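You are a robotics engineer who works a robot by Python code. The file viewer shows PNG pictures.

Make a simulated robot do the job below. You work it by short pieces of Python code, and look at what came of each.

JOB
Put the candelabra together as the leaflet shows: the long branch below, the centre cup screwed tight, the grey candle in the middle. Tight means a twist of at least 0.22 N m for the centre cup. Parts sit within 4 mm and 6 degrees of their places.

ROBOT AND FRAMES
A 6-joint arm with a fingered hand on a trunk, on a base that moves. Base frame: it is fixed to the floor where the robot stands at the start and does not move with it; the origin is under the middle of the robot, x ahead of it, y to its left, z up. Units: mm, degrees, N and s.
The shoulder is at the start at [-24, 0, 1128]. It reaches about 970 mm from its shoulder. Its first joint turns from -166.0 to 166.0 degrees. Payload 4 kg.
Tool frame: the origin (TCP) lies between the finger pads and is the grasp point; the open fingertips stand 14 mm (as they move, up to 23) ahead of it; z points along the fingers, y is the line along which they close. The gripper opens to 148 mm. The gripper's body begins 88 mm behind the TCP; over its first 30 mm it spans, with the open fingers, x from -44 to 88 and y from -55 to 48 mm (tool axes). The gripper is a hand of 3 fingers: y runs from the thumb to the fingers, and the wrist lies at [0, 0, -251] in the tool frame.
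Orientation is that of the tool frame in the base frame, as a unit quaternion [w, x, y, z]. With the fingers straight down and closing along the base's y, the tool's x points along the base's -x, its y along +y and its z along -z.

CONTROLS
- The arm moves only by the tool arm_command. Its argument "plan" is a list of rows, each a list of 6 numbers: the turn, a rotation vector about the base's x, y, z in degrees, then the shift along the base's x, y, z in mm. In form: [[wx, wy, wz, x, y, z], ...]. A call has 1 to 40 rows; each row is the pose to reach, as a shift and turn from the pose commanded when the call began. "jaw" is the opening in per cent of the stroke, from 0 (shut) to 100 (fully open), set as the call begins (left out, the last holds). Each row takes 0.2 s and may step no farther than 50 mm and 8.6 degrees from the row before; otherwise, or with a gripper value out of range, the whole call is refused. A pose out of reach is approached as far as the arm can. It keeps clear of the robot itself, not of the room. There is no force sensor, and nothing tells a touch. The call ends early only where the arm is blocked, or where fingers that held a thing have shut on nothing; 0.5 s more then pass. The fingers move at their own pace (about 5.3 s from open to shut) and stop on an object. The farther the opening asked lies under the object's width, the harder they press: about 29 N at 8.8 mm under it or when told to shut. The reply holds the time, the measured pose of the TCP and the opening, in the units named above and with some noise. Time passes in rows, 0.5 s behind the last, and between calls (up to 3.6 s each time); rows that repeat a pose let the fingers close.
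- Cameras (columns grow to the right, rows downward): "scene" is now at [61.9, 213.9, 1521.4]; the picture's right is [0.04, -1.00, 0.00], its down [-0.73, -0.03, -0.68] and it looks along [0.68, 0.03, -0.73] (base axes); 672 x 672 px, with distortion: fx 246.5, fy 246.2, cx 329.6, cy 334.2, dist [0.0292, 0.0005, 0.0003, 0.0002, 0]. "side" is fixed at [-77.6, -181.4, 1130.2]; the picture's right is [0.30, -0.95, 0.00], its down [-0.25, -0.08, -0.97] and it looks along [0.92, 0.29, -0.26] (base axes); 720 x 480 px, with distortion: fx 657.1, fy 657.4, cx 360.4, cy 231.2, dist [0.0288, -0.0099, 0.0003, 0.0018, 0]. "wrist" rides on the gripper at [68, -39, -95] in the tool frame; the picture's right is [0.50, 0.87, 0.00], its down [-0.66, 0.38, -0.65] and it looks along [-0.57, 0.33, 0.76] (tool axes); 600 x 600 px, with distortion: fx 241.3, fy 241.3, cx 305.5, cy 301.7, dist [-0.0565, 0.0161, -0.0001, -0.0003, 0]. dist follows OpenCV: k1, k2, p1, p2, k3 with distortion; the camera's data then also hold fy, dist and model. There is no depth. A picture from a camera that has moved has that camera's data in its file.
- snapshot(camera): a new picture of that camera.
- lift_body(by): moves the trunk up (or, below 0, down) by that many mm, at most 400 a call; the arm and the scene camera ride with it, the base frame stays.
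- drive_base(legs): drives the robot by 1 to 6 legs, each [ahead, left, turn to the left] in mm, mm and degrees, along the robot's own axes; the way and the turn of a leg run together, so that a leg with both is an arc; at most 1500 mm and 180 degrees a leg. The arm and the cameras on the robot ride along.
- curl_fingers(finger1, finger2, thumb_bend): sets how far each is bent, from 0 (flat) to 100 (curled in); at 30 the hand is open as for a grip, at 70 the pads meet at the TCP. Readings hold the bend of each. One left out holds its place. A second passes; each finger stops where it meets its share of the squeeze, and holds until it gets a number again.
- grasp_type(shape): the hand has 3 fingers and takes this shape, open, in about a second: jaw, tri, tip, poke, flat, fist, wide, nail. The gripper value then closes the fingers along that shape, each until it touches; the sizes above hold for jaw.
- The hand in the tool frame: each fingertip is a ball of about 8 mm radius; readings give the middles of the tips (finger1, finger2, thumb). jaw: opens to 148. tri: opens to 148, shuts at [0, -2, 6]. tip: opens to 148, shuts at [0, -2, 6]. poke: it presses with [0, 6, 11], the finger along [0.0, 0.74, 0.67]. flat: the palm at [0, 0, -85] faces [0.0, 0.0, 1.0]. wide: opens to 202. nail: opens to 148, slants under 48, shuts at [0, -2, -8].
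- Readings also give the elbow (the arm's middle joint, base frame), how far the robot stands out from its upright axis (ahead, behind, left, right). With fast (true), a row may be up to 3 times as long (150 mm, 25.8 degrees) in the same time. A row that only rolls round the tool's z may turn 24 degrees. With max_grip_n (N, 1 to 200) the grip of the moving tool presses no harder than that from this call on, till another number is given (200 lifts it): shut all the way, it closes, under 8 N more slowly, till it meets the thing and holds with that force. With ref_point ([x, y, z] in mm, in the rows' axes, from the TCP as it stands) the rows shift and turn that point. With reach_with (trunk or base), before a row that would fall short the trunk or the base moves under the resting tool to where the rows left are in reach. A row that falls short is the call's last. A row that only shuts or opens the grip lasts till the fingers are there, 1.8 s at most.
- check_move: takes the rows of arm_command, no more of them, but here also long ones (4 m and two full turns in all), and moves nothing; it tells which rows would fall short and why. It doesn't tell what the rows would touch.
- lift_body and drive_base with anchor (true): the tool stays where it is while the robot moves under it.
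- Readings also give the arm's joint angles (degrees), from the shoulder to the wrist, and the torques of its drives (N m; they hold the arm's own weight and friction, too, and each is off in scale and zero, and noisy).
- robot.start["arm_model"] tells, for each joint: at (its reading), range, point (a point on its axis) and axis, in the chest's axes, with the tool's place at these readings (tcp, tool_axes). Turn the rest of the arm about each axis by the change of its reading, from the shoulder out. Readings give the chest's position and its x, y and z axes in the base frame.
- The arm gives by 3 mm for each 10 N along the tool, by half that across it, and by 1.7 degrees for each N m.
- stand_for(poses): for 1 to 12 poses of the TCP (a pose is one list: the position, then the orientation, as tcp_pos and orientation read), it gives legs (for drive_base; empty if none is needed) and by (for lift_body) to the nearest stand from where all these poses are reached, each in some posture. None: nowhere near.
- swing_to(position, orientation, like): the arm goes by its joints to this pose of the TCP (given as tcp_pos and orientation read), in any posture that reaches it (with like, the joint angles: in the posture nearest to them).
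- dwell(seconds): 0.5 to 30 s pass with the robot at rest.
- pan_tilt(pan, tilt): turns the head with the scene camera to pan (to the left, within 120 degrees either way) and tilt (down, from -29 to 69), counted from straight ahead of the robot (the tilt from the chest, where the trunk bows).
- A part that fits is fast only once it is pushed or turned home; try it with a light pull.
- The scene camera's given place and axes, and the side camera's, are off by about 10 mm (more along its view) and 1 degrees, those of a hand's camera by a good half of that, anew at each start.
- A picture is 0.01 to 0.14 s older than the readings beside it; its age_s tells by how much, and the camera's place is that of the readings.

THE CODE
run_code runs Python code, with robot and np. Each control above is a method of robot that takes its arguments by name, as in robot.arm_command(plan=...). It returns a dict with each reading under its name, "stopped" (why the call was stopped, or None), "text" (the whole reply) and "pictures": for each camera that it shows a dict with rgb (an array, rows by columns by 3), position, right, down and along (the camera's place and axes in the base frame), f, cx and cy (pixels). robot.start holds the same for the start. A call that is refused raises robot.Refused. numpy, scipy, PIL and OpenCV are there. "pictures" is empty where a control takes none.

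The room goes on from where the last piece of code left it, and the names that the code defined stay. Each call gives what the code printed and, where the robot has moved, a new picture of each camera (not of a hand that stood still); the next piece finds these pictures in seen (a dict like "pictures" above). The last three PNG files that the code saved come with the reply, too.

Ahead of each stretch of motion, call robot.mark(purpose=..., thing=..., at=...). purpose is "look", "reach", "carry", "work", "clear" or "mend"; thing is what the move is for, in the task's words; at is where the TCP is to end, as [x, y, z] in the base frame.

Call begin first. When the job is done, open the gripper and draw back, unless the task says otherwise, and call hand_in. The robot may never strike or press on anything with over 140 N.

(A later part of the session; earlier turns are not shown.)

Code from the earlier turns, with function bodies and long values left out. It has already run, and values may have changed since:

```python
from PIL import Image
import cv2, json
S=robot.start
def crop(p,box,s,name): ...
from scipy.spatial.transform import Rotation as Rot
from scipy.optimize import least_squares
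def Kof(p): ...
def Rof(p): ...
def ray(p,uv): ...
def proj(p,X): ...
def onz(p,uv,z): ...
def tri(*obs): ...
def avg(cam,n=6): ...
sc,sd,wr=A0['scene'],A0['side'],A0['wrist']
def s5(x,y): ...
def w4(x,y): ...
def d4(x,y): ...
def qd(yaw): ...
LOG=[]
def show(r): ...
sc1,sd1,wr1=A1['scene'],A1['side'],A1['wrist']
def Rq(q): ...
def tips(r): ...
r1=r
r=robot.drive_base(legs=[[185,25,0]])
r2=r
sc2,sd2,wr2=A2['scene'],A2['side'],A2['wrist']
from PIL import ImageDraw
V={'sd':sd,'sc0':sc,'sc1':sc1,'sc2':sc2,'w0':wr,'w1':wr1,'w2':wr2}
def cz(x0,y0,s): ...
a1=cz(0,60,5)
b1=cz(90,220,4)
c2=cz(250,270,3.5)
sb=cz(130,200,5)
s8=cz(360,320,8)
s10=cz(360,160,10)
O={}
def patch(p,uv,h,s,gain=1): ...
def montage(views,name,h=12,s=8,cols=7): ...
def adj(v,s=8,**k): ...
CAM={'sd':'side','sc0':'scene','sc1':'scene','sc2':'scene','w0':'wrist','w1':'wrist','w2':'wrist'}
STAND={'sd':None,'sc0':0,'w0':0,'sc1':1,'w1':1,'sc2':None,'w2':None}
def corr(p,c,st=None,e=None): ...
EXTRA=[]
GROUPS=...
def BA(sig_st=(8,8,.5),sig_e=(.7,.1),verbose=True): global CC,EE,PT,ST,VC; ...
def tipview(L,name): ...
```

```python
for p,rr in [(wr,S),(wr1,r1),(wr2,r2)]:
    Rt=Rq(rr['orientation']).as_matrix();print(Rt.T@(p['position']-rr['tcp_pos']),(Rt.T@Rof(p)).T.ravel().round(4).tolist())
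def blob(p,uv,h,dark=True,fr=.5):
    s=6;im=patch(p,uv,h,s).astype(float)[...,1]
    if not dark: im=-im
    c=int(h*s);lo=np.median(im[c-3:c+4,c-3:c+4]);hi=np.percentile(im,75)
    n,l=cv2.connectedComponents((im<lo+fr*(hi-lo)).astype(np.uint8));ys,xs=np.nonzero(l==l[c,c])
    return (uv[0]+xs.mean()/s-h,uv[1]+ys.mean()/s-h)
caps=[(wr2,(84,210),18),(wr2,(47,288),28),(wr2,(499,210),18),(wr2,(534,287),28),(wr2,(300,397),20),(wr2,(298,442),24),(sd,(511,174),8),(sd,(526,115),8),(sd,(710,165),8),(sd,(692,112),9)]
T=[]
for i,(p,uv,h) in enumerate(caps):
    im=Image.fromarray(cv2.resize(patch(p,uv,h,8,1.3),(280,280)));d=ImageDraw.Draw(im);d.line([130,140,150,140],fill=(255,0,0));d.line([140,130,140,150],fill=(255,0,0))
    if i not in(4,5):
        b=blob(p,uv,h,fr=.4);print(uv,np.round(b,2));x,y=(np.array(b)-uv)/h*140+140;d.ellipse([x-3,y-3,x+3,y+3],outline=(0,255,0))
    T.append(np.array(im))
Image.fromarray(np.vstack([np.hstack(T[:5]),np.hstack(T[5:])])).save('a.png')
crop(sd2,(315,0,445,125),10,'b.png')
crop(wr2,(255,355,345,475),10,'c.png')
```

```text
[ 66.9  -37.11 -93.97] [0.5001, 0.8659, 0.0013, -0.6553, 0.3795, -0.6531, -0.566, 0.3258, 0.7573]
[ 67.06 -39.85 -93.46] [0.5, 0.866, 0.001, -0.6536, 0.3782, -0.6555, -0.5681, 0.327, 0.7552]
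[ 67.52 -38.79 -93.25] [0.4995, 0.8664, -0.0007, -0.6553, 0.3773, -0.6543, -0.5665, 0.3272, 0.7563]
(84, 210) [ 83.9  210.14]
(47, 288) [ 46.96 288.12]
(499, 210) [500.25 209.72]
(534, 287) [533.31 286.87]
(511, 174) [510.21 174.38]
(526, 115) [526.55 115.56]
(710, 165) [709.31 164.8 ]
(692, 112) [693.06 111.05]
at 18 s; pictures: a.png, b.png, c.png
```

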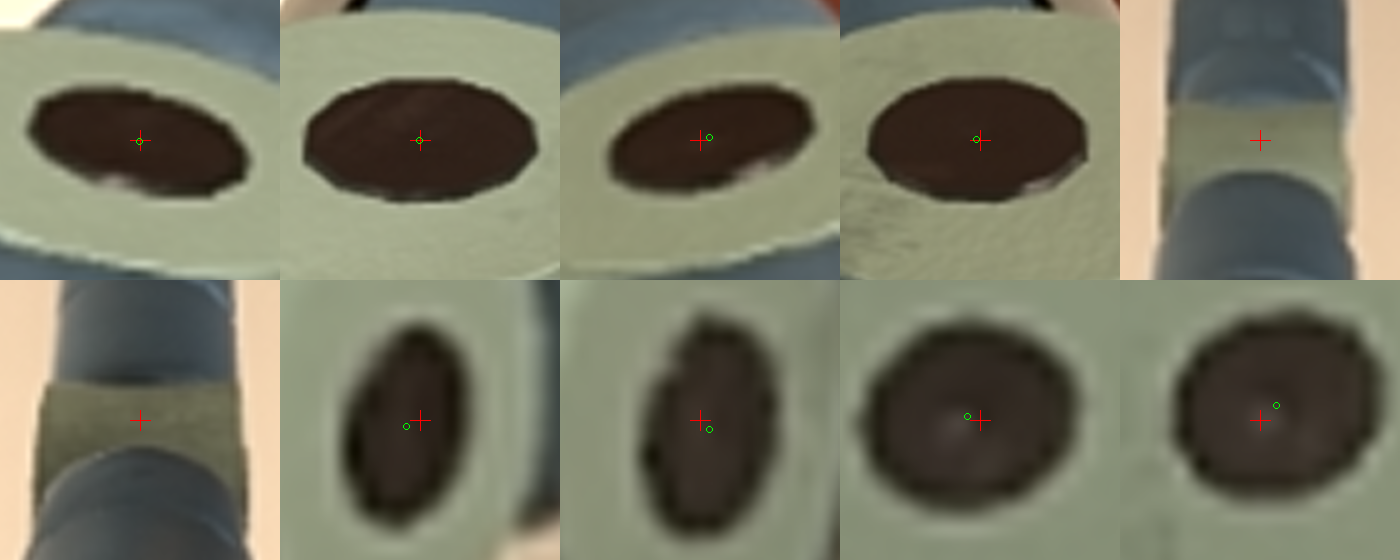

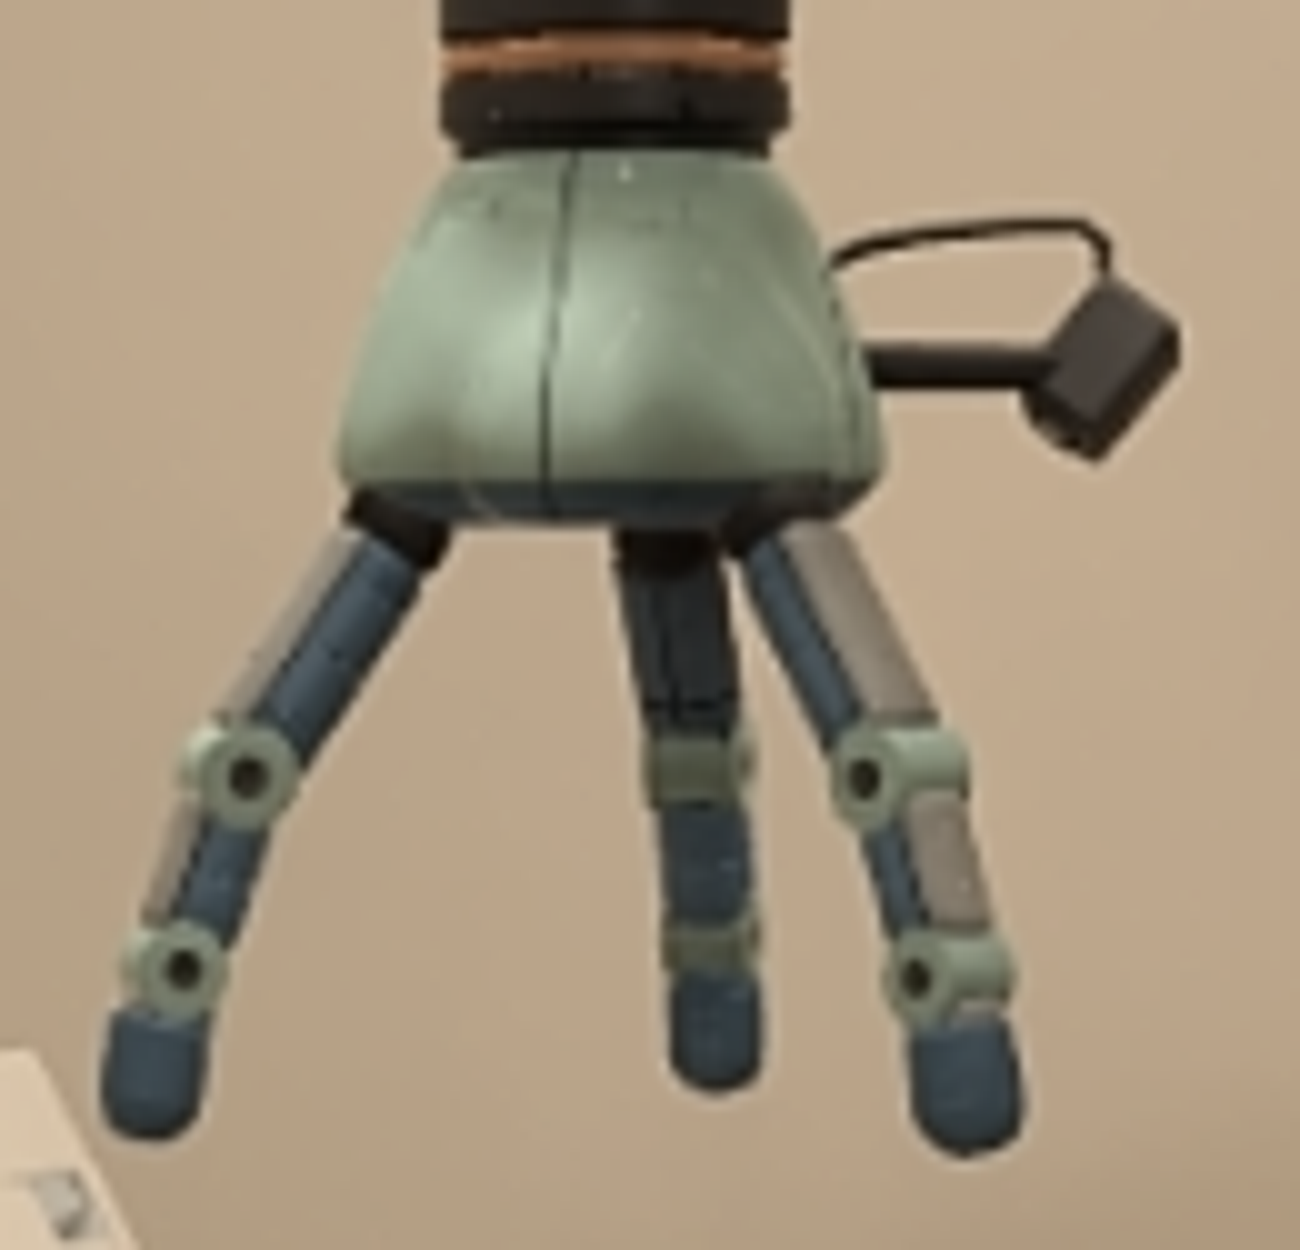

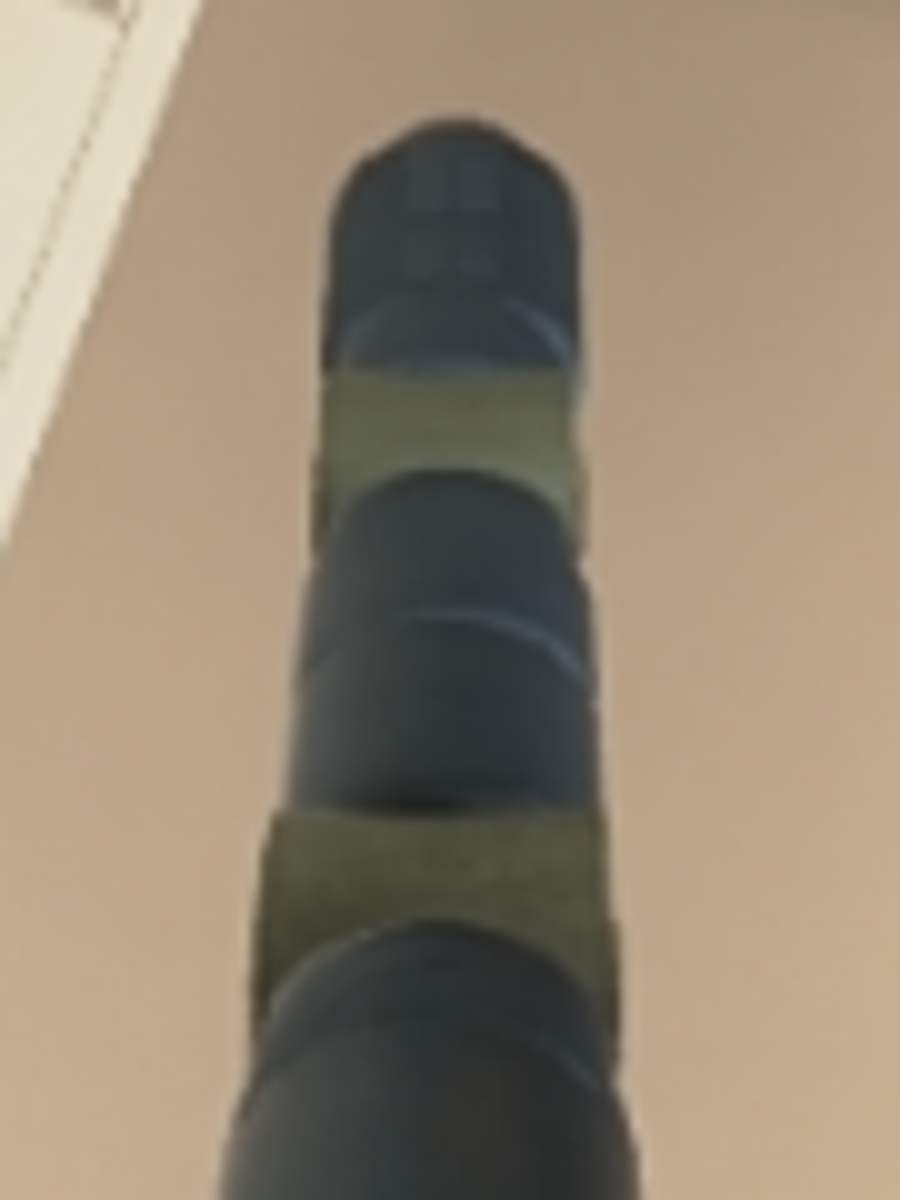

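```python
def g(p): return cv2.cvtColor(np.float32(p['rgb']),cv2.COLOR_RGB2GRAY)
def shift(a,b,box):
    x0,y0,x1,y1=box;A=g(a)[y0:y1,x0:x1];B=g(b)[y0:y1,x0:x1];M=np.eye(2,3,dtype=np.float32)
    return cv2.findTransformECC(A,B,M,cv2.MOTION_TRANSLATION,(3,100,1e-6),None,3)[1][:,2]
DW=[]
for i in range(5):
    rr=robot.dwell(seconds=0.5);p=robot.snapshot(camera='wrist')['pictures']['wrist'];DW.append((rr,p))
    print(rr['time_s'],rr['tcp_pos'],rr['orientation'],p['position'],np.round(p['along'],4).tolist(),rr['robot x, y, heading'],rr['joint torques'],shift(wr2,p,(180,110,260,160)),shift(wr2,p,(10,100,120,170)))
```

```text
18.1 [1056.5, 147.2, 1051.5] [0.0, 0.721, -0.693, 0.001] [1097.8   81.3 1144.8] [-0.3484, 0.5524, -0.7573] [889.7, -238.4, 92.5] [0.34, -13.32, 0.61, -6.36, -0.15, 0.0, -0.11] [0.03 0.  ] [ 0.08 -0.05]
18.6 [1056.5, 147.1, 1051.5] [0.0, 0.721, -0.693, 0.001] [1097.8   81.2 1144.9] [-0.3484, 0.5525, -0.7573] [889.7, -238.4, 92.5] [0.48, -13.27, 0.14, -6.5, -0.1, 0.03, -0.15] [0.   0.12] [0.15 0.04]
19.1 [1056.5, 147.1, 1051.5] [0.0, 0.721, -0.693, 0.001] [1097.8   81.2 1144.9] [-0.3484, 0.5525, -0.7573] [889.7, -238.4, 92.5] [0.41, -13.24, 0.52, -6.28, -0.07, -0.05, -0.16] [0.03 0.13] [0.15 0.06]
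19.6 [1056.5, 147.1, 1051.5] [0.0, 0.721, -0.693, 0.001] [1097.8   81.2 1144.9] [-0.3484, 0.5525, -0.7573] [889.7, -238.4, 92.5] [0.36, -13.42, 0.67, -6.31, -0.13, 0.01, -0.15] [0.02 0.11] [0.15 0.06]
20.1 [1056.5, 147.1, 1051.5] [0.0, 0.721, -0.693, 0.001] [1097.8   81.2 1144.9] [-0.3484, 0.5525, -0.7573] [889.7, -238.4, 92.5] [0.69, -13.32, 0.83, -6.47, -0.14, -0.02, -0.19] [0.02 0.1 ] [0.15 0.03]
at 20 s; pictures: scene, wrist, side
```

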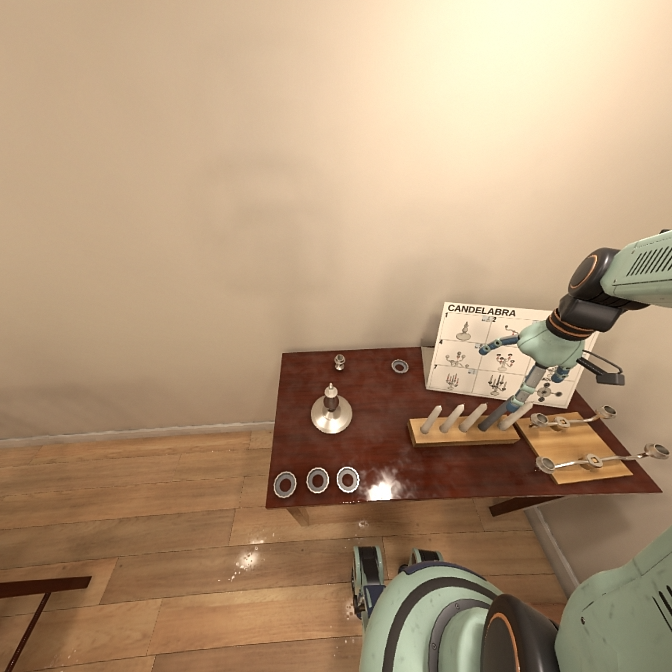

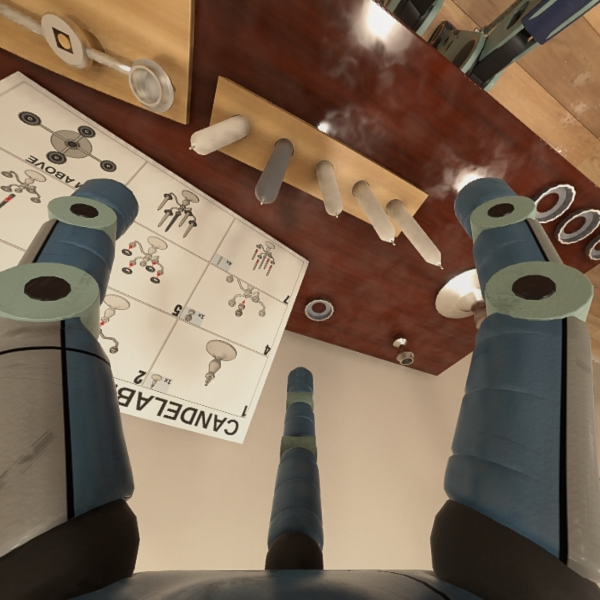

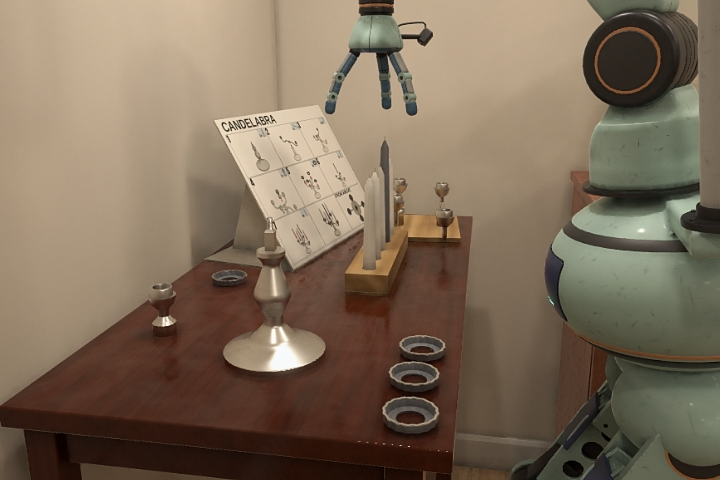

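```python
MP=np.array([67.5,-39,-94.]);al_=np.radians(40.87);e1=np.array([.5,np.sqrt(3)/2,0]);e3=np.array([-np.sin(al_)*np.sqrt(3)/2,np.sin(al_)/2,np.cos(al_)])
WT=dict(wr);WT.update(position=MP,right=e1,down=np.cross(e3,e1),along=e3);MR=Rof(WT)
def toolof(p):
    U,_,Vt=np.linalg.svd(Rof(p));R=U@Vt@MR.T;return np.array(p['position'])-R@MP,R
FA=np.radians([30,150,270])
def cap(H,f,j,side):
    r_,z_,w_=H[3*j:3*j+3];a=FA[f];return np.array([r_*np.cos(a)-side*w_*np.sin(a),r_*np.sin(a)+side*w_*np.cos(a),z_])
sz=cz(315,0,10)
HO=[('w',None,2,0,1,(83.7,210.5)),('w',None,2,1,1,(46.96,288.1)),('w',None,0,0,-1,(500.4,210)),('w',None,0,1,-1,(533.5,287)),('w',None,1,0,0,(299.6,398)),('w',None,1,1,0,(298.2,443.5)),
 ('s',wr,0,0,-1,(510.2,174.4)),('s',wr,0,1,-1,(526.55,115.56)),('s',wr,2,0,1,(709.3,164.8)),('s',wr,2,1,1,(693.06,111.05)),
 ('s',wr2,1,0,-1,blob(sd2,sz(183,968),4)),('s',wr2,1,1,-1,blob(sd2,sz(247,775),4)),('s',wr2,0,0,1,blob(sd2,sz(915,977),4)),('s',wr2,0,1,1,blob(sd2,sz(864,778),4))]
O['w1'].pop('cb2')
def BA(sig_st=(3,3,.2),sig_e=(.7,.1),verbose=True):
    global CC,PT,VC,ST,EE,HH,WC
    names=sorted({n for v in O for n in O[v] if sum(n in O[w] for w in O)>1});vs=list(O)
    X0=np.array([tri(*[(corr(V[v],CC[CAM[v]]),O[v][n]) for v in O if n in O[v]])[0] for n in names])
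    def un(x):
        C=dict(side=x[:6],scene=x[6:12],wrist=x[12:18]);st=x[18:24].reshape(2,3);H=x[24:30];E=x[30:30+6*len(vs)].reshape(-1,6)
        P=dict(zip(names,x[30+6*len(vs):].reshape(-1,3)))
        return C,st,E,P,H,{v:corr(V[v],C[CAM[v]],None if STAND.get(v) is None else st[STAND[v]],None if CAM[v]=='side' else E[i]) for i,v in enumerate(vs)}
    def hand(C,W,H):
        wc=corr(WT,C['wrist']);R=[]
        def T(p,X):
            q=W['w0' if p is wr else 'w1' if p is wr1 else 'w2'];return q['position']+Rof(q)@Rof(wc).T@(X-wc['position'])
        for k,p,f_,j,s,uv in HO:
            X=cap(H,f_,j,s)
            R+=list((proj(wc,X)[0]-uv)/([.8,.8] if s else [.5,4]) if k=='w' else (proj(W['sd'],T(p,X))[0]-uv)/.4)
        for p,f_,row in [(wr2,0,sz(0,1158)[1]),(wr2,1,sz(0,1141)[1]),(wr2,2,sz(0,1094)[1]),(wr,0,224)]:
            R.append((proj(W['sd'],T(p,np.array([82*np.cos(FA[f_]),82*np.sin(FA[f_]),14.3])))[0,1]-row)/.7)
        return R
    def f(x):
        C,st,E,P,H,W=un(x);R=[]
        for v in vs:
            ns=[n for n in O[v] if n in P];R+=list((proj(W[v],[P[n] for n in ns])-[O[v][n] for n in ns]).ravel()/.4)
        for k,s in [('side',1),('scene',1),('wrist',.6)]:R+=list(C[k]/(s*np.array([7,7,14,.7,.7,.7])))
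        R+=list((st/sig_st).ravel())+list((E/np.repeat(sig_e,3)).ravel())+hand(C,W,H)
        for g in GROUPS:
            z=np.array([P[n][2] for n in g if n in P]);R+=list((z-z.mean())/.3)
        for e in EXTRA:R+=list(e(C,P,W))
        return np.array(R)
    o=least_squares(f,np.r_[CC['side'],CC['scene'],CC['wrist'],np.zeros(6),78,-14,9,68,-46,10,np.zeros(6*len(vs)),X0.ravel()],loss='soft_l1',f_scale=2,x_scale='jac',max_nfev=20)
    CC,ST,EE,PT,HH,VC=un(o.x);WC=corr(WT,CC['wrist'])
    print(CC,'\n',ST.ravel(),HH,np.array(hand(CC,VC,HH)),'sig',np.sqrt(np.diag(np.linalg.pinv(o.jac.T@o.jac)))[12:18])
    for i,v in enumerate(vs):
        ns=[n for n in O[v] if n in PT];e=np.linalg.norm(proj(VC[v],[PT[n] for n in ns])-[O[v][n] for n in ns],axis=1)
        print(v,EE[i],'rms %.2f'%np.sqrt((e**2).mean()),[(n,round(float(x),1)) for n,x in zip(ns,e) if x>.9])
    if verbose:
        for n in names:print(n,PT[n].round(1),end='; ')
BA()
AM=S['arm_model'];J0=np.array(AM['at']);RG=np.array(AM['range'])
def FK(j,rr):
    p=np.array(AM['tcp'],float);R=np.array(AM['tool_axes']).T
    for i in range(6,-1,-1):
        if i==2:continue
        Q=Rot.from_rotvec(np.array(AM['axis'][i])*np.radians(j[i]-J0[i])).as_matrix();c=np.array(AM['point'][i]);p=Q@(p-c)+c;R=Q@R
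    C=np.array(rr['chest axes']).T;return C@p+rr['chest position'],C@R
def RY(yaw): return Rq(qd(yaw))
def IK(p,R,j0=None,rr=None):
    rr=rr or LOG[-1];j0=np.array(rr['joint angles'] if j0 is None else j0,float)
    def f(j):
        a,b=FK(j,rr);return np.r_[a-p,300*Rot.from_matrix(b@R.as_matrix().T).as_rotvec(),j[2]]
    o=least_squares(f,j0);return o.x,np.linalg.norm(o.fun)
print();print(FK(r2['joint angles'],r2)[0])
for p,y in [([1338,72,900],12),([1338,72,800],12),([1320,172,800],12),([648,165,960],14),([648,165,960],104),([665,343,815],60),([887,361,770],60),([538,-44,770],60),([648,165,1220],100),([505,130,1150],100),([924,118,920],60)]:
    print(p,y,IK(np.array(p),RY(y),j0=[0,20,0,90,0,60,-30]))
```

```text
{'side': array([ 0.71, -2.15,  8.2 ,  0.23,  0.09,  0.25]), 'scene': array([ 6.07,  3.99,  2.41, -0.32, -0.3 ,  0.87]), 'wrist': array([ 3.51,  0.58,  9.08, -0.15,  0.14,  0.11])} 
 [-1.08 -0.92  0.04  0.52 -0.33  0.05] [ 78.42 -15.45   8.05  66.41 -47.28   8.59] [ 1.32 -0.33 -0.99  0.04  1.74 -0.65 -2.18  0.27  0.11  1.66  0.35  2.51 -0.42 -0.5   0.08  0.52 -1.2   0.28  1.01 -0.32 -0.41  0.12  0.28 -0.07  0.51 -0.4
  0.06 -0.13 -0.07  0.4   0.27 -0.16] sig [0.27 0.52 0.81 0.09 0.11 0.07]
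sd [-0. -0. -0.  0. -0.  0.] rms 0.27 []
sc0 [-0.22  0.15 -0.07  0.03  0.03  0.01] rms 0.40 []
w0 [ 0.16 -0.2   0.33 -0.07 -0.04 -0.02] rms 0.45 [('tNR', 0.9)]
w1 [-0.07 -0.14  0.05 -0.05 -0.02  0.02] rms 0.41 [('wk5', 1.2)]
w2 [-0.09 -0.02 -0.36  0.03  0.   -0.01] rms 0.26 []
sc2 [ 0.1   0.09  0.09  0.01 -0.   -0.02] rms 0.33 []
sc1 [ 0.1   0.12 -0.05  0.01 -0.01  0.  ] rms 0.24 []
LcA [1189.3   42.9  838.7]; LcB [1474.2  103.2  837.8]; Lhub [1331.1   73.4  806. ]; ScA [1218.3  152.2  855.2]; ScB [1404.5  191.2  855.8]; Shub [1312.4  172.   803.3]; bb1 [1240.5   18.1  769.5]; bb2 [1205.8  184.7  769.4]; bb3 [1434.8   57.9  769.5]; cb1 [892.2  79.5 794.5]; cb2 [883.1 148.7 794.5]; cb3 [1180.   116.   794.6]; cup [664.8 340.9 826.7]; lfBL [963.5 274.5 764.5]; lfBR [1382.2  237.5  763.7]; lfTL [ 976.1  424.1 1024.5]; lfTR [1396.2  387.8 1023.6]; ring1 [539.2 -41.5 770.3]; ring2 [623.9 -25.9 770.3]; ring3 [703.7 -18.3 770.2]; ring4 [884.6 358.7 770.4]; stem [647.8 164.8 939.6]; tFR [1486.9   28.2  757.9]; tNL [436.4 400.7 758. ]; tNR [498.  -93.5 757.9]; wk1 [921.1 118.5 953.1]; wk2 [976.4 125.7 953. ]; wk3 [1031.8  132.9  953.2]; wk4 [1087.2  139.8  992.4]; wk5 [1142.8  146.5  952.8]; 
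[1056.5   146.48 1050.01]
[1338, 72, 900] 12 (array([ 55.97,  39.92,  -0.  ,  91.01,   8.77,  45.2 , -71.69]), np.float64(4.0685001518158473e-13))
[1338, 72, 800] 12 (array([ 54.87,  50.61,  -0.  ,  89.84,  10.55,  35.68, -72.98]), np.float64(2.620959085666692e-13))
[1320, 172, 800] 12 (array([ 46.49,  55.78,  -0.  ,  75.62,   7.88,  43.7 , -61.7 ]), np.float64(2.9643037300505882e-12))
[648, 165, 960] 14 (array([-28.11,  23.74,  -0.  , 105.12,  -5.01,  44.64,  19.73]), np.float64(1.9092069912176986e-12))
[648, 165, 960] 104 (array([-28.11,  23.74,   0.  , 105.11,  -5.01,  44.64, -70.27]), np.float64(6.560662565699852e-12))
[665, 343, 815] 60 (array([-18.09,  57.27,  -0.  ,  64.72,  -2.99,  50.92, -37.91]), np.float64(2.886420799862714e-13))
[887, 361, 770] 60 (array([  1.91,  58.48,   0.  ,  70.36,   0.37,  43.67, -59.9 ]), np.float64(5.0409989440529844e-11))
[538, -44, 770] 60 (array([-54.6 ,  43.56,  -0.  , 119.7 , -26.49,  13.79,  22.45]), np.float64(1.8107285762952912e-13))
[648, 165, 1220] 100 (array([-30.15,  10.1 ,  -0.  ,  80.22,  -3.78,  83.21, -67.36]), np.float64(2.027526640440429e-11))
[505, 130, 1150] 100 (array([-45.12,  21.78,  -0.  ,  75.94,  -5.44,  77.04, -51.65]), np.float64(3.327648473241727e-13))
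[924, 118, 920] 60 (array([  7.47,  15.84,   0.  , 128.06,   2.03,  28.69, -66.93]), np.float64(1.2301564414329868e-12))
at 20 s; pictures: none, as the robot has not moved
```

```python
from scipy.ndimage import gaussian_filter1d
CP,_R=toolof(DW[-1][1]);CR=Rot.from_matrix(_R)
def yawof(R):
    M=R.as_matrix() if isinstance(R,Rot) else R;return np.degrees(np.arctan2(-M[0,1],M[1,1]))
CY=yawof(CR);CT=(CR*RY(CY).inv()).as_rotvec(degrees=True)[:2]*0;print(CP,CY,(CR*RY(CY).inv()).as_rotvec(degrees=True))
def RR(y,t): return Rot.from_rotvec([t[0],t[1],0],degrees=True)*RY(y)
def path(wps,v=42,w=8,rnd=25,acc=.34,vend=None):
    P=[np.r_[CP,CY,CT]]
    for q in wps: P.append(np.r_[q,P[-1][len(q):]])
    P=np.array(P,float);d=np.diff(P,axis=0)
    L=np.maximum(np.linalg.norm(d[:,:3],axis=1)/v,np.linalg.norm(d[:,3:],axis=1)/w)+1e-6;s=np.r_[0,np.cumsum(L)]
    n=2000;u=np.linspace(0,s[-1],n);D=np.array([np.interp(u,s,P[:,i]) for i in range(6)]).T
    if len(P)>2 and rnd>0:
        E=np.vstack([2*D[0]-D[:0:-1],D,2*D[-1]-D[-2::-1]]);D=gaussian_filter1d(E,rnd/v/s[-1]*n,axis=0)[n-1:2*n-1]
    d=np.diff(D,axis=0);s=np.r_[0,np.cumsum(np.maximum(np.linalg.norm(d[:,:3],axis=1)/v,np.linalg.norm(d[:,3:],axis=1)/w))]
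    for N in range(1,200):
        k=np.arange(N);sp=np.minimum(1,np.minimum((k+1)*acc,(N-k)*(vend or acc)))
        if sp.sum()>=s[-1]:break
    t=np.cumsum(sp)/sp.sum()*s[-1]
    Q=np.array([np.interp(t,s,D[:,i]) for i in range(6)]).T;Q[-1]=P[-1];return Q
def rows(Q): return [[float(x) for x in np.r_[(RR(q[3],q[4:])*RR(CY,CT).inv()).as_rotvec(degrees=True),q[:3]-CP]] for q in Q]
def run(Q,quiet=False,**k):
    global CP,CY,CT,r
    r=robot.arm_command(plan=rows(Q),**k);LOG.append(r)
    CP,CY,CT=np.array(Q[-1][:3]),Q[-1][3],np.array(Q[-1][4:])
    extra=[l for l in r['text'].split('\n') if l.split(':')[0] not in r]
    if r['stopped'] or extra: print('!!',r['stopped'],extra)
    if 'measured one' in r['text']:
        CP=np.array(r['tcp_pos']);R=Rq(r['orientation']);y=yawof(R);CY=y+360*round((CY-y)/360);CT=(R*RY(CY).inv()).as_rotvec(degrees=True)[:2]
    if not quiet: st()
    return r
def st():
    p=robot.snapshot(camera='wrist')['pictures']['wrist'];t,R=toolof(p)
    print('t',r['time_s'],'cmd',CP,round(CY,2),'read',r['tcp_pos'],'cam',t,'yaw %.2f'%yawof(R),'tilt',np.degrees(R[:2,2]),'\n   w',r['grip_width'],r['fingertips'],'J',r['joint angles'],'\n   tq',r['joint torques'],'chest',r['chest position'])
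def go(*wps,v=42,w=8,rnd=25,acc=.34,vend=None,hold=0,**k):
    Q=path(wps,v,w,rnd,acc,vend);Q=np.vstack([Q]+[Q[-1:]]*hold);assert len(Q)<=40,len(Q)
    return run(Q,**k)
def grip(jaw,n=1,**k): return run(np.array([np.r_[CP,CY,CT]]*n),jaw=jaw,**k)
def look(name,cam='wrist',n=5):
    V[name]=avg(cam,n);CAM[name]=cam;VC[name]=corr(V[name],CC[cam]);return VC[name]
def predict(name,names=None,m=8):
    q=corr(V[name],CC[CAM[name]]);O[name]={};H,W=q['rgb'].shape[:2]
    for n,X in PT.items():
        if names and n not in names: continue
        c=(X-q['position'])@Rof(q)
        if c[2]<10 or np.hypot(c[0],c[1])/c[2]>2:continue
        uv=proj(q,X)[0]
        if m<uv[0]<W-m and m<uv[1]<H-m:O[name][n]=tuple(uv)
robot.mark(purpose='reach',thing='long branch',at=[1331,73,806])
go([1290,80,1040,25],[1331,73,885,12],jaw=45)
w3=look('w3');sd3=look('sd3','side');predict('w3');montage(['w3'],'a.png',h=16,s=6)
```

```text
[1056.28  147.   1050.77] 92.2391362653942 [-0.08 -0.05 -0.  ]
t 23.4 cmd [1331.   73.  885.] 12.0 read [1331.6, 73.9, 885.7] cam [1331.31   74.57  885.27] yaw 11.92 tilt [ 0.19 -0.14] 
   w 67.0 [[34.7, 21.4, 6.0], [-35.3, 21.3, 5.6], [-0.3, -42.4, 5.8]] J [55.2, 40.8, 0.0, 92.4, 8.6, 42.8, -71.0] 
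   tq [1.84, -20.71, 0.49, -5.31, -0.1, -0.1, -0.14] chest [891.6, -292.5, 1130.5]
at 23 s; pictures: scene, wrist, side, a.png
```

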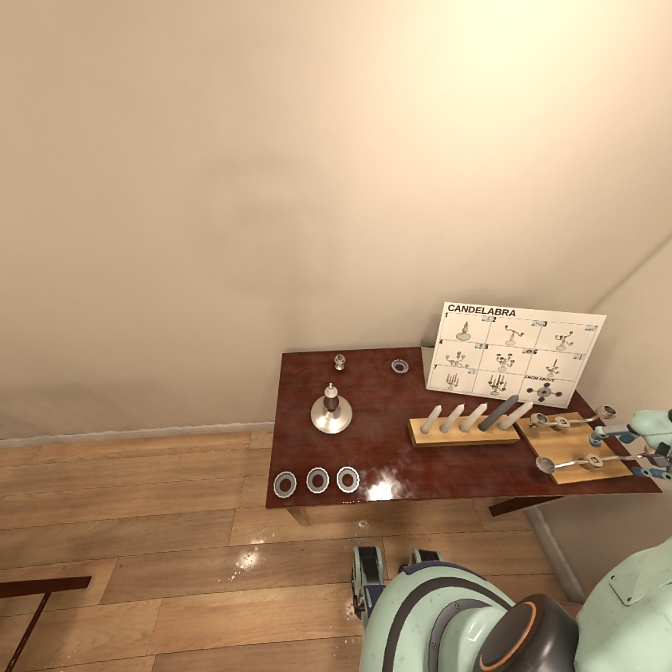

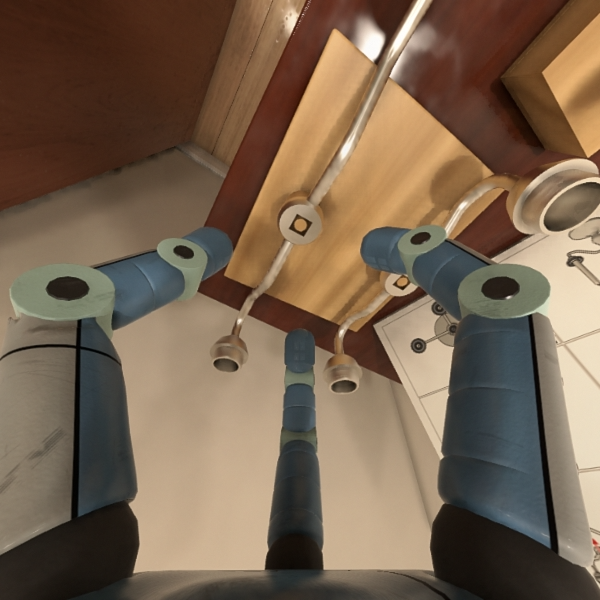

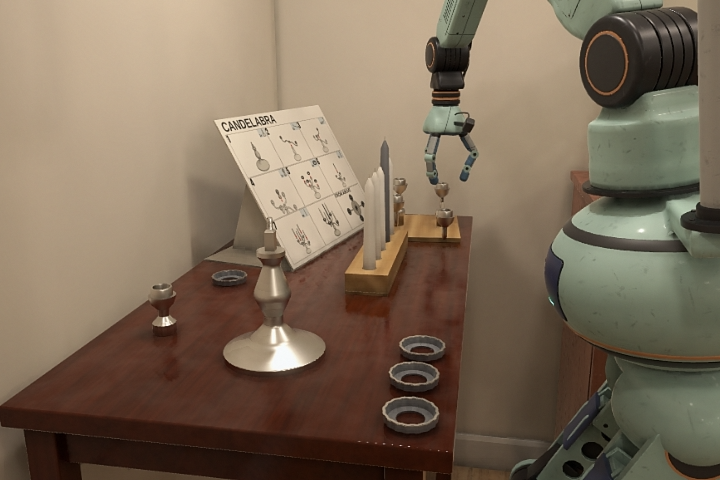

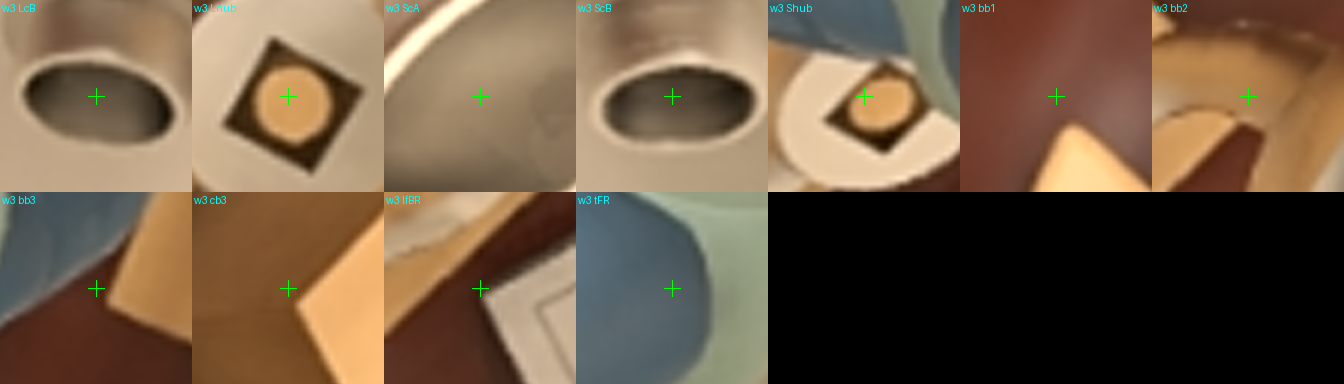

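```python
adj('w3',6,LcB=(3,6),Lhub=(5,9),ScA=None,ScB=(7,7),Shub=(15,10),bb1=(11,24),bb2=None,bb3=(10,14),cb3=(8,15),lfBR=(2,7),tFR=None)
def plane(p,c,h,s,n=None,gain=1.):
    u=(np.arange(int(2*h*s))-h*s)/s;xx,yy=np.meshgrid(u,-u);X=np.c_[xx.ravel(),yy.ravel(),np.zeros(xx.size)]+c
    m=proj(p,X).reshape(len(u),len(u),2).astype(np.float32)
    return (cv2.remap(np.float32(p['rgb']),m[...,0],m[...,1],cv2.INTER_CUBIC)*gain).clip(0,255).astype(np.uint8)
def topv(p,c,h=25,s=9,radii=(),gain=1.,label=''):
    im=Image.fromarray(plane(p,np.array(c,float),h,s,gain=gain));d=ImageDraw.Draw(im);k=h*s
    d.line([k-8,k,k+8,k],fill=(0,255,0));d.line([k,k-8,k,k+8],fill=(0,255,0));d.text((3,3),label,fill=(0,255,255))
    for q in radii:
        for a in np.arange(0,6.28,.1): d.point((k+q*s*np.cos(a),k+q*s*np.sin(a)),fill=(0,255,0));d.point((k+1+q*s*np.cos(a),k+q*s*np.sin(a)),fill=(0,255,0))
    return np.array(im)
def sheet(T,name,cols=3):
    T=list(T)+[np.zeros_like(T[0])]*(-len(T)%cols if len(T)>cols else 0);Image.fromarray(np.vstack([np.hstack(T[i:i+cols]) for i in range(0,len(T),cols)])).save(name)
def circ(p,c,r0,win=2,sign=0,arcs=((0,360),),fixr=False,it=3):
    c=np.array(c,float);A=np.radians(np.concatenate([np.arange(a,b,3.) for a,b in arcs]));I=np.float32(p['rgb']);rr=r0
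    for k in range(it):
        t=np.linspace(-win,win,41);X=c+np.stack([np.outer(np.cos(A),rr+t),np.outer(np.sin(A),rr+t),np.zeros((len(A),41))],-1)
        m=proj(p,X.reshape(-1,3)).reshape(len(A),41,2).astype(np.float32);s_=cv2.remap(I,m[...,0],m[...,1],cv2.INTER_CUBIC)
        G=gaussian_filter1d(s_,2,axis=1,order=1,mode='nearest');G=np.linalg.norm(G,axis=2) if sign==0 else sign*G.sum(2)
        E=X[np.arange(len(A)),G.argmax(1)][:,:2]
        o=least_squares(lambda x:np.linalg.norm(E-x[:2],axis=1)-(r0 if fixr else x[2]),[c[0],c[1],rr],loss='cauchy',f_scale=.3)
        c[:2]=o.x[:2];rr=r0 if fixr else o.x[2];win=max(win*.65,min(win,.9))
    return c,round(float(rr),2),round(float(np.mean(np.abs(o.fun)<.35)),2)
x=circ(w3,PT['ScA'],10,2.5,1);print(x);O['w3']['ScA']=tuple(proj(w3,x[0])[0])
BA()
for v,n,r0,sg in [('w3','Lhub',17,0),('w1','Lhub',17,0),('w2','Shub',17,0),('w3','ScA',10,1),('w3','ScB',10,1),('w3','LcB',10,1)]:print('\n',v,n,circ(VC[v],PT[n],r0,2,sg),end='')
sheet([topv(VC['w3'],PT['Lhub'],radii=[17]),topv(VC['w1'],PT['Lhub'],radii=[17]),topv(VC['w2'],PT['Shub'],radii=[17]),topv(VC['w3'],PT['ScA'],radii=[10,12]),topv(VC['w2'],PT['ring4'],h=37.5,s=6,radii=[14,30]),topv(VC['w1'],PT['LcA'],radii=[10,12])],'a.png')
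crop(w3,(240,150,370,290),8,'b.png')
```

```text
(array([1217.34,  152.93,  855.18]), 9.86, 0.36)
{'side': array([ 1.21, -2.44,  9.14,  0.23,  0.05,  0.25]), 'scene': array([ 6.17,  4.44,  2.93, -0.3 , -0.3 ,  0.82]), 'wrist': array([ 3.51,  0.6 ,  9.16, -0.13,  0.13,  0.08])} 
 [-0.36 -0.72  0.06  0.57  0.08  0.05] [ 78.36 -15.45   8.06  66.36 -47.25   8.59] [ 1.47 -0.47 -0.9  -0.12  1.85 -0.56 -2.08  0.38  0.08  1.69  0.27  2.53 -0.47 -0.54  0.04  0.47 -1.2   0.31  1.03 -0.31 -0.38  0.03  0.33 -0.16  0.52 -0.41
  0.09 -0.15 -0.05  0.37  0.23 -0.14] sig [0.25 0.49 0.56 0.08 0.1  0.06]
sd [-0.  0.  0.  0. -0.  0.] rms 0.29 []
sc0 [-0.22  0.18 -0.06  0.05  0.04  0.01] rms 0.40 []
w0 [ 0.2  -0.22  0.35 -0.04 -0.06 -0.01] rms 0.46 [('tNR', 1.0)]
w1 [-0.08 -0.1   0.05 -0.03 -0.    0.02] rms 0.44 [('wk5', 1.2)]
w2 [-0.16  0.33 -0.31  0.07 -0.01  0.01] rms 0.26 []
sc2 [ 0.12  0.1   0.06  0.02 -0.01 -0.02] rms 0.34 []
sc1 [ 0.11  0.11 -0.03  0.01 -0.02  0.  ] rms 0.25 []
w3 [-0.   -0.4  -0.07 -0.07  0.03  0.  ] rms 0.16 []
LcA [1189.4   43.5  838.8]; LcB [1474.8  103.9  837.7]; Lhub [1331.4   74.   805.7]; ScA [1217.7  151.5  855.8]; ScB [1404.3  191.9  856.1]; Shub [1311.3  172.2  805.5]; bb1 [1240.8   19.2  769.3]; bb2 [1206.   185.5  769.2]; bb3 [1436.1   59.7  769.2]; cb1 [892.5  80.  794.8]; cb2 [883.3 149.  794.8]; cb3 [1180.   116.6  794.9]; cup [665.1 341.1 826.8]; lfBL [963.7 274.9 764.7]; lfBR [1383.   238.7  763.3]; lfTL [ 976.   424.4 1024.6]; lfTR [1396.2  388.6 1023.7]; ring1 [539.9 -41.2 770.4]; ring2 [624.5 -25.6 770.4]; ring3 [704.3 -17.9 770.4]; ring4 [884.7 359.  770.6]; stem [648.2 165.  939.7]; tFR [1487.3   29.2  758. ]; tNL [436.9 400.6 758. ]; tNR [498.8 -93.2 758. ]; wk1 [921.2 118.9 953.1]; wk2 [976.4 126.2 953. ]; wk3 [1031.9  133.4  953.2]; wk4 [1087.2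  140.3  992.5]; wk5 [1142.8  147.   952.8]; 
 w3 Lhub (array([1331.74,   73.98,  805.75]), 15.13, 0.92)
 w1 Lhub (array([1331.25,   74.44,  805.75]), 15.13, 0.8)
 w2 Shub (array([1311.13,  172.32,  805.5 ]), 15.15, 0.89)
 w3 ScA (array([1217.62,  151.3 ,  855.79]), 9.78, 0.44)
 w3 ScB (array([1405.  ,  192.77,  856.09]), 11.74, 0.74)
 w3 LcB (array([1475.6 ,  104.2 ,  837.69]), 11.93, 0.88)
at 23 s; pictures: a.png, b.png
```

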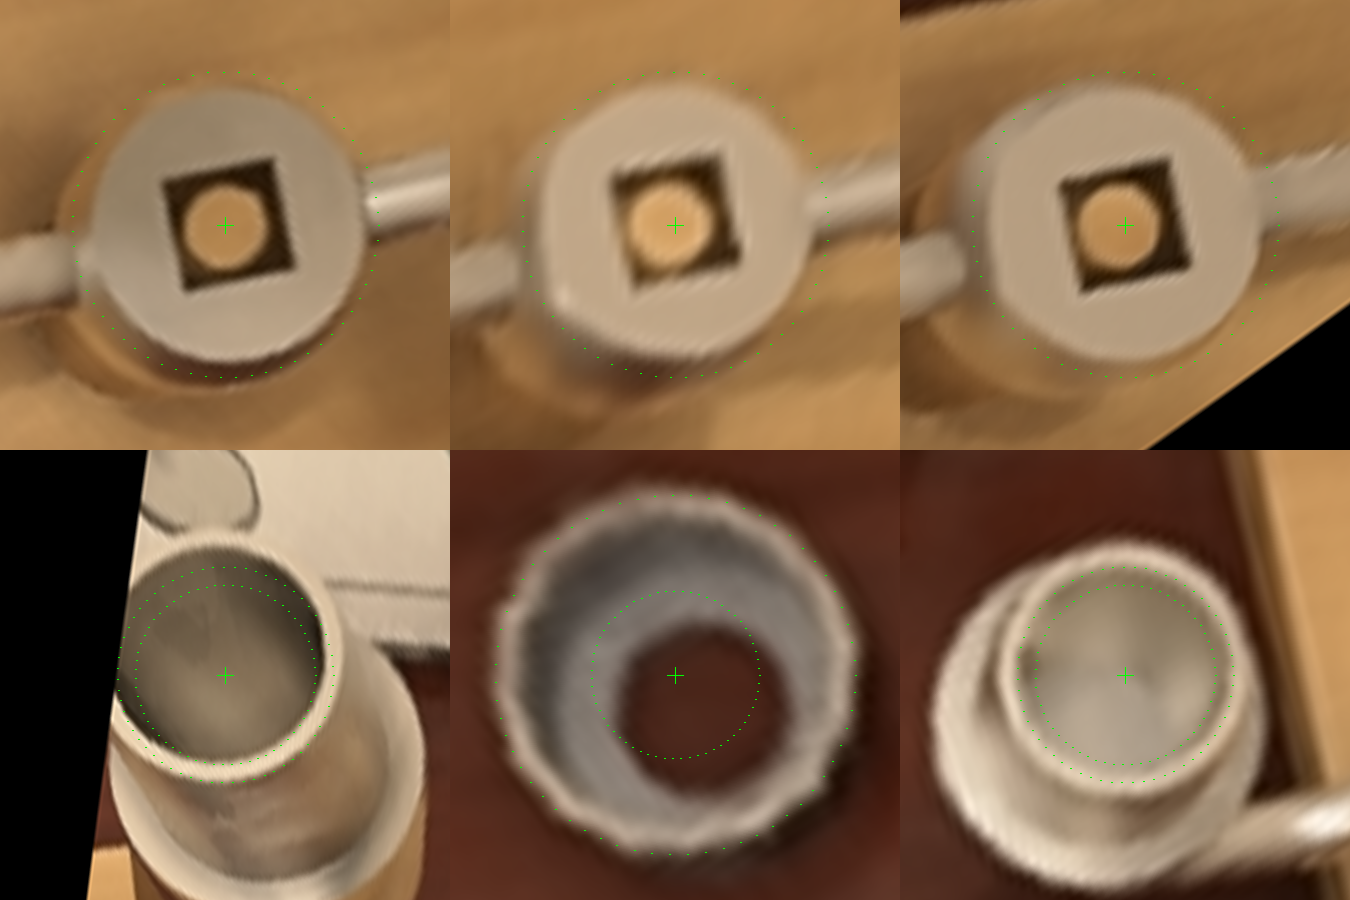

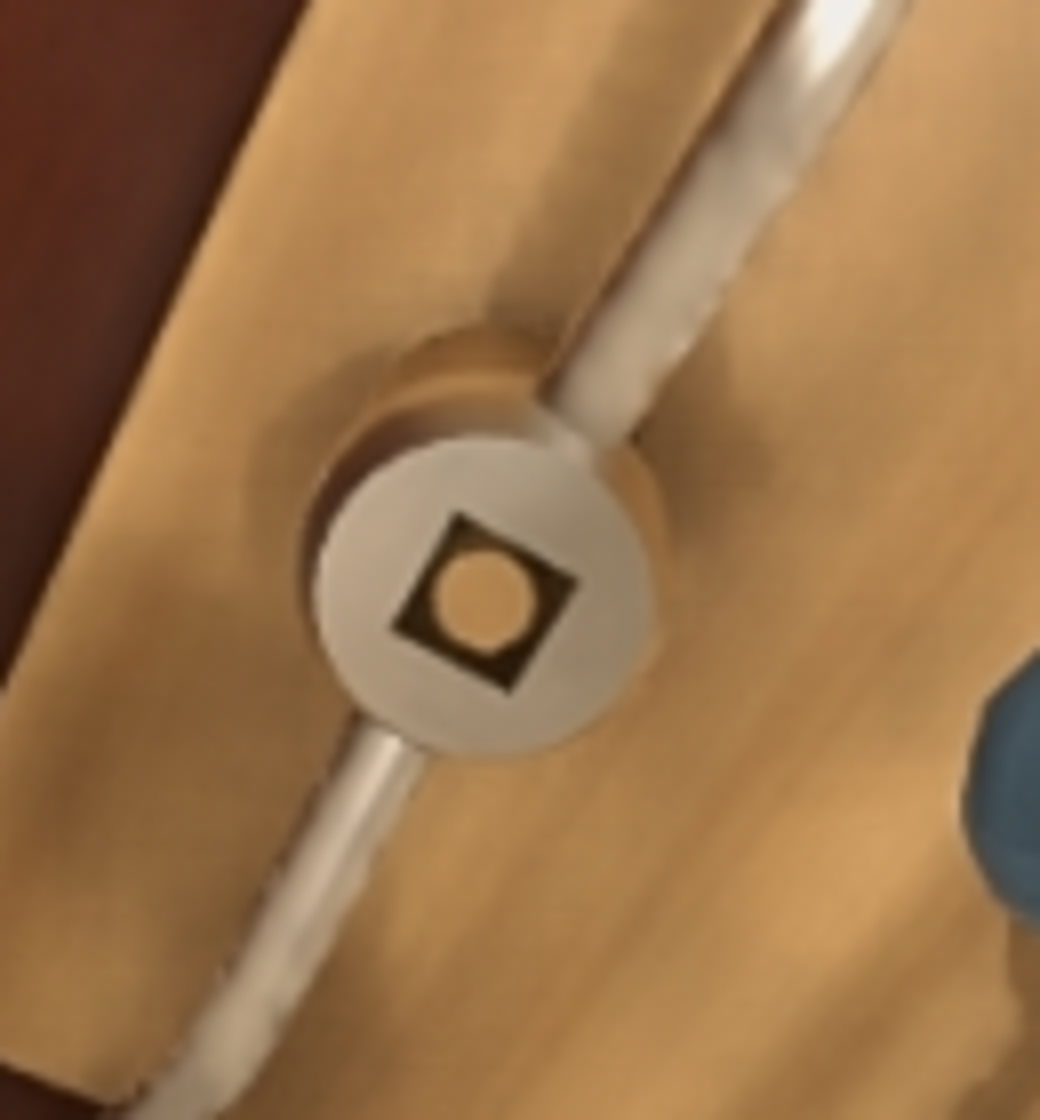

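```python
x=circ(VC['w3'],PT['ScA']+[-.8,1.5,0],11.7,1.2,1,arcs=((-140,140),));print(x);O['w3']['ScA']=tuple(proj(VC['w3'],x[0])[0])
go([1331.3,72.8,805.5,12],v=25,jaw=29)
w4_=look('w4');print(circ(w4_,PT['Lhub'],15.1,2,0))
grip(0,n=2)
w5=look('w5');print(circ(w5,PT['Lhub'],15.1,2,0))
sheet([topv(w4_,PT['Lhub'],h=35,radii=[15]),topv(w5,PT['Lhub'],h=35,radii=[15])],'a.png')
crop(look('sd5','side'),(390,150,500,260),9,'b.png')
```

```text
(array([1216.76,  153.85,  855.79]), 12.07, 0.99)
t 24.9 cmd [1331.3   72.8  805.5] 12.0 read [1331.3, 73.1, 803.6] cam [1331.29   73.54  805.24] yaw 12.07 tilt [ 0.21 -0.19] 
   w 43.9 [[25.5, 15.5, 5.1], [-25.0, 15.1, 5.2], [-0.2, -30.1, 5.9]] J [54.3, 49.5, 0.0, 91.3, 10.1, 35.2, -72.1] 
   tq [1.69, -21.3, 0.56, -4.91, -0.01, -0.06, -0.23] chest [891.7, -292.5, 1130.5]
(array([1332.38,   74.58,  805.75]), 15.36, 0.96)
t 26.7 cmd [1331.3   72.8  805.5] 12.0 read [1331.3, 73.0, 803.1] cam [1331.34   73.53  804.76] yaw 12.06 tilt [ 0.23 -0.2 ] 
   w 30.4 [[18.9, 11.3, 4.5], [-17.5, 11.0, 5.1], [0.5, -21.8, 5.6]] J [54.3, 49.6, 0.0, 91.3, 10.1, 35.1, -72.1] 
   tq [2.18, -23.21, 0.44, -5.25, -0.04, -0.1, -0.15] chest [891.8, -292.4, 1130.5]
(array([1332.64,   75.28,  805.75]), 15.45, 0.93)
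at 27 s; pictures: scene, wrist, side, a.png, b.png
```

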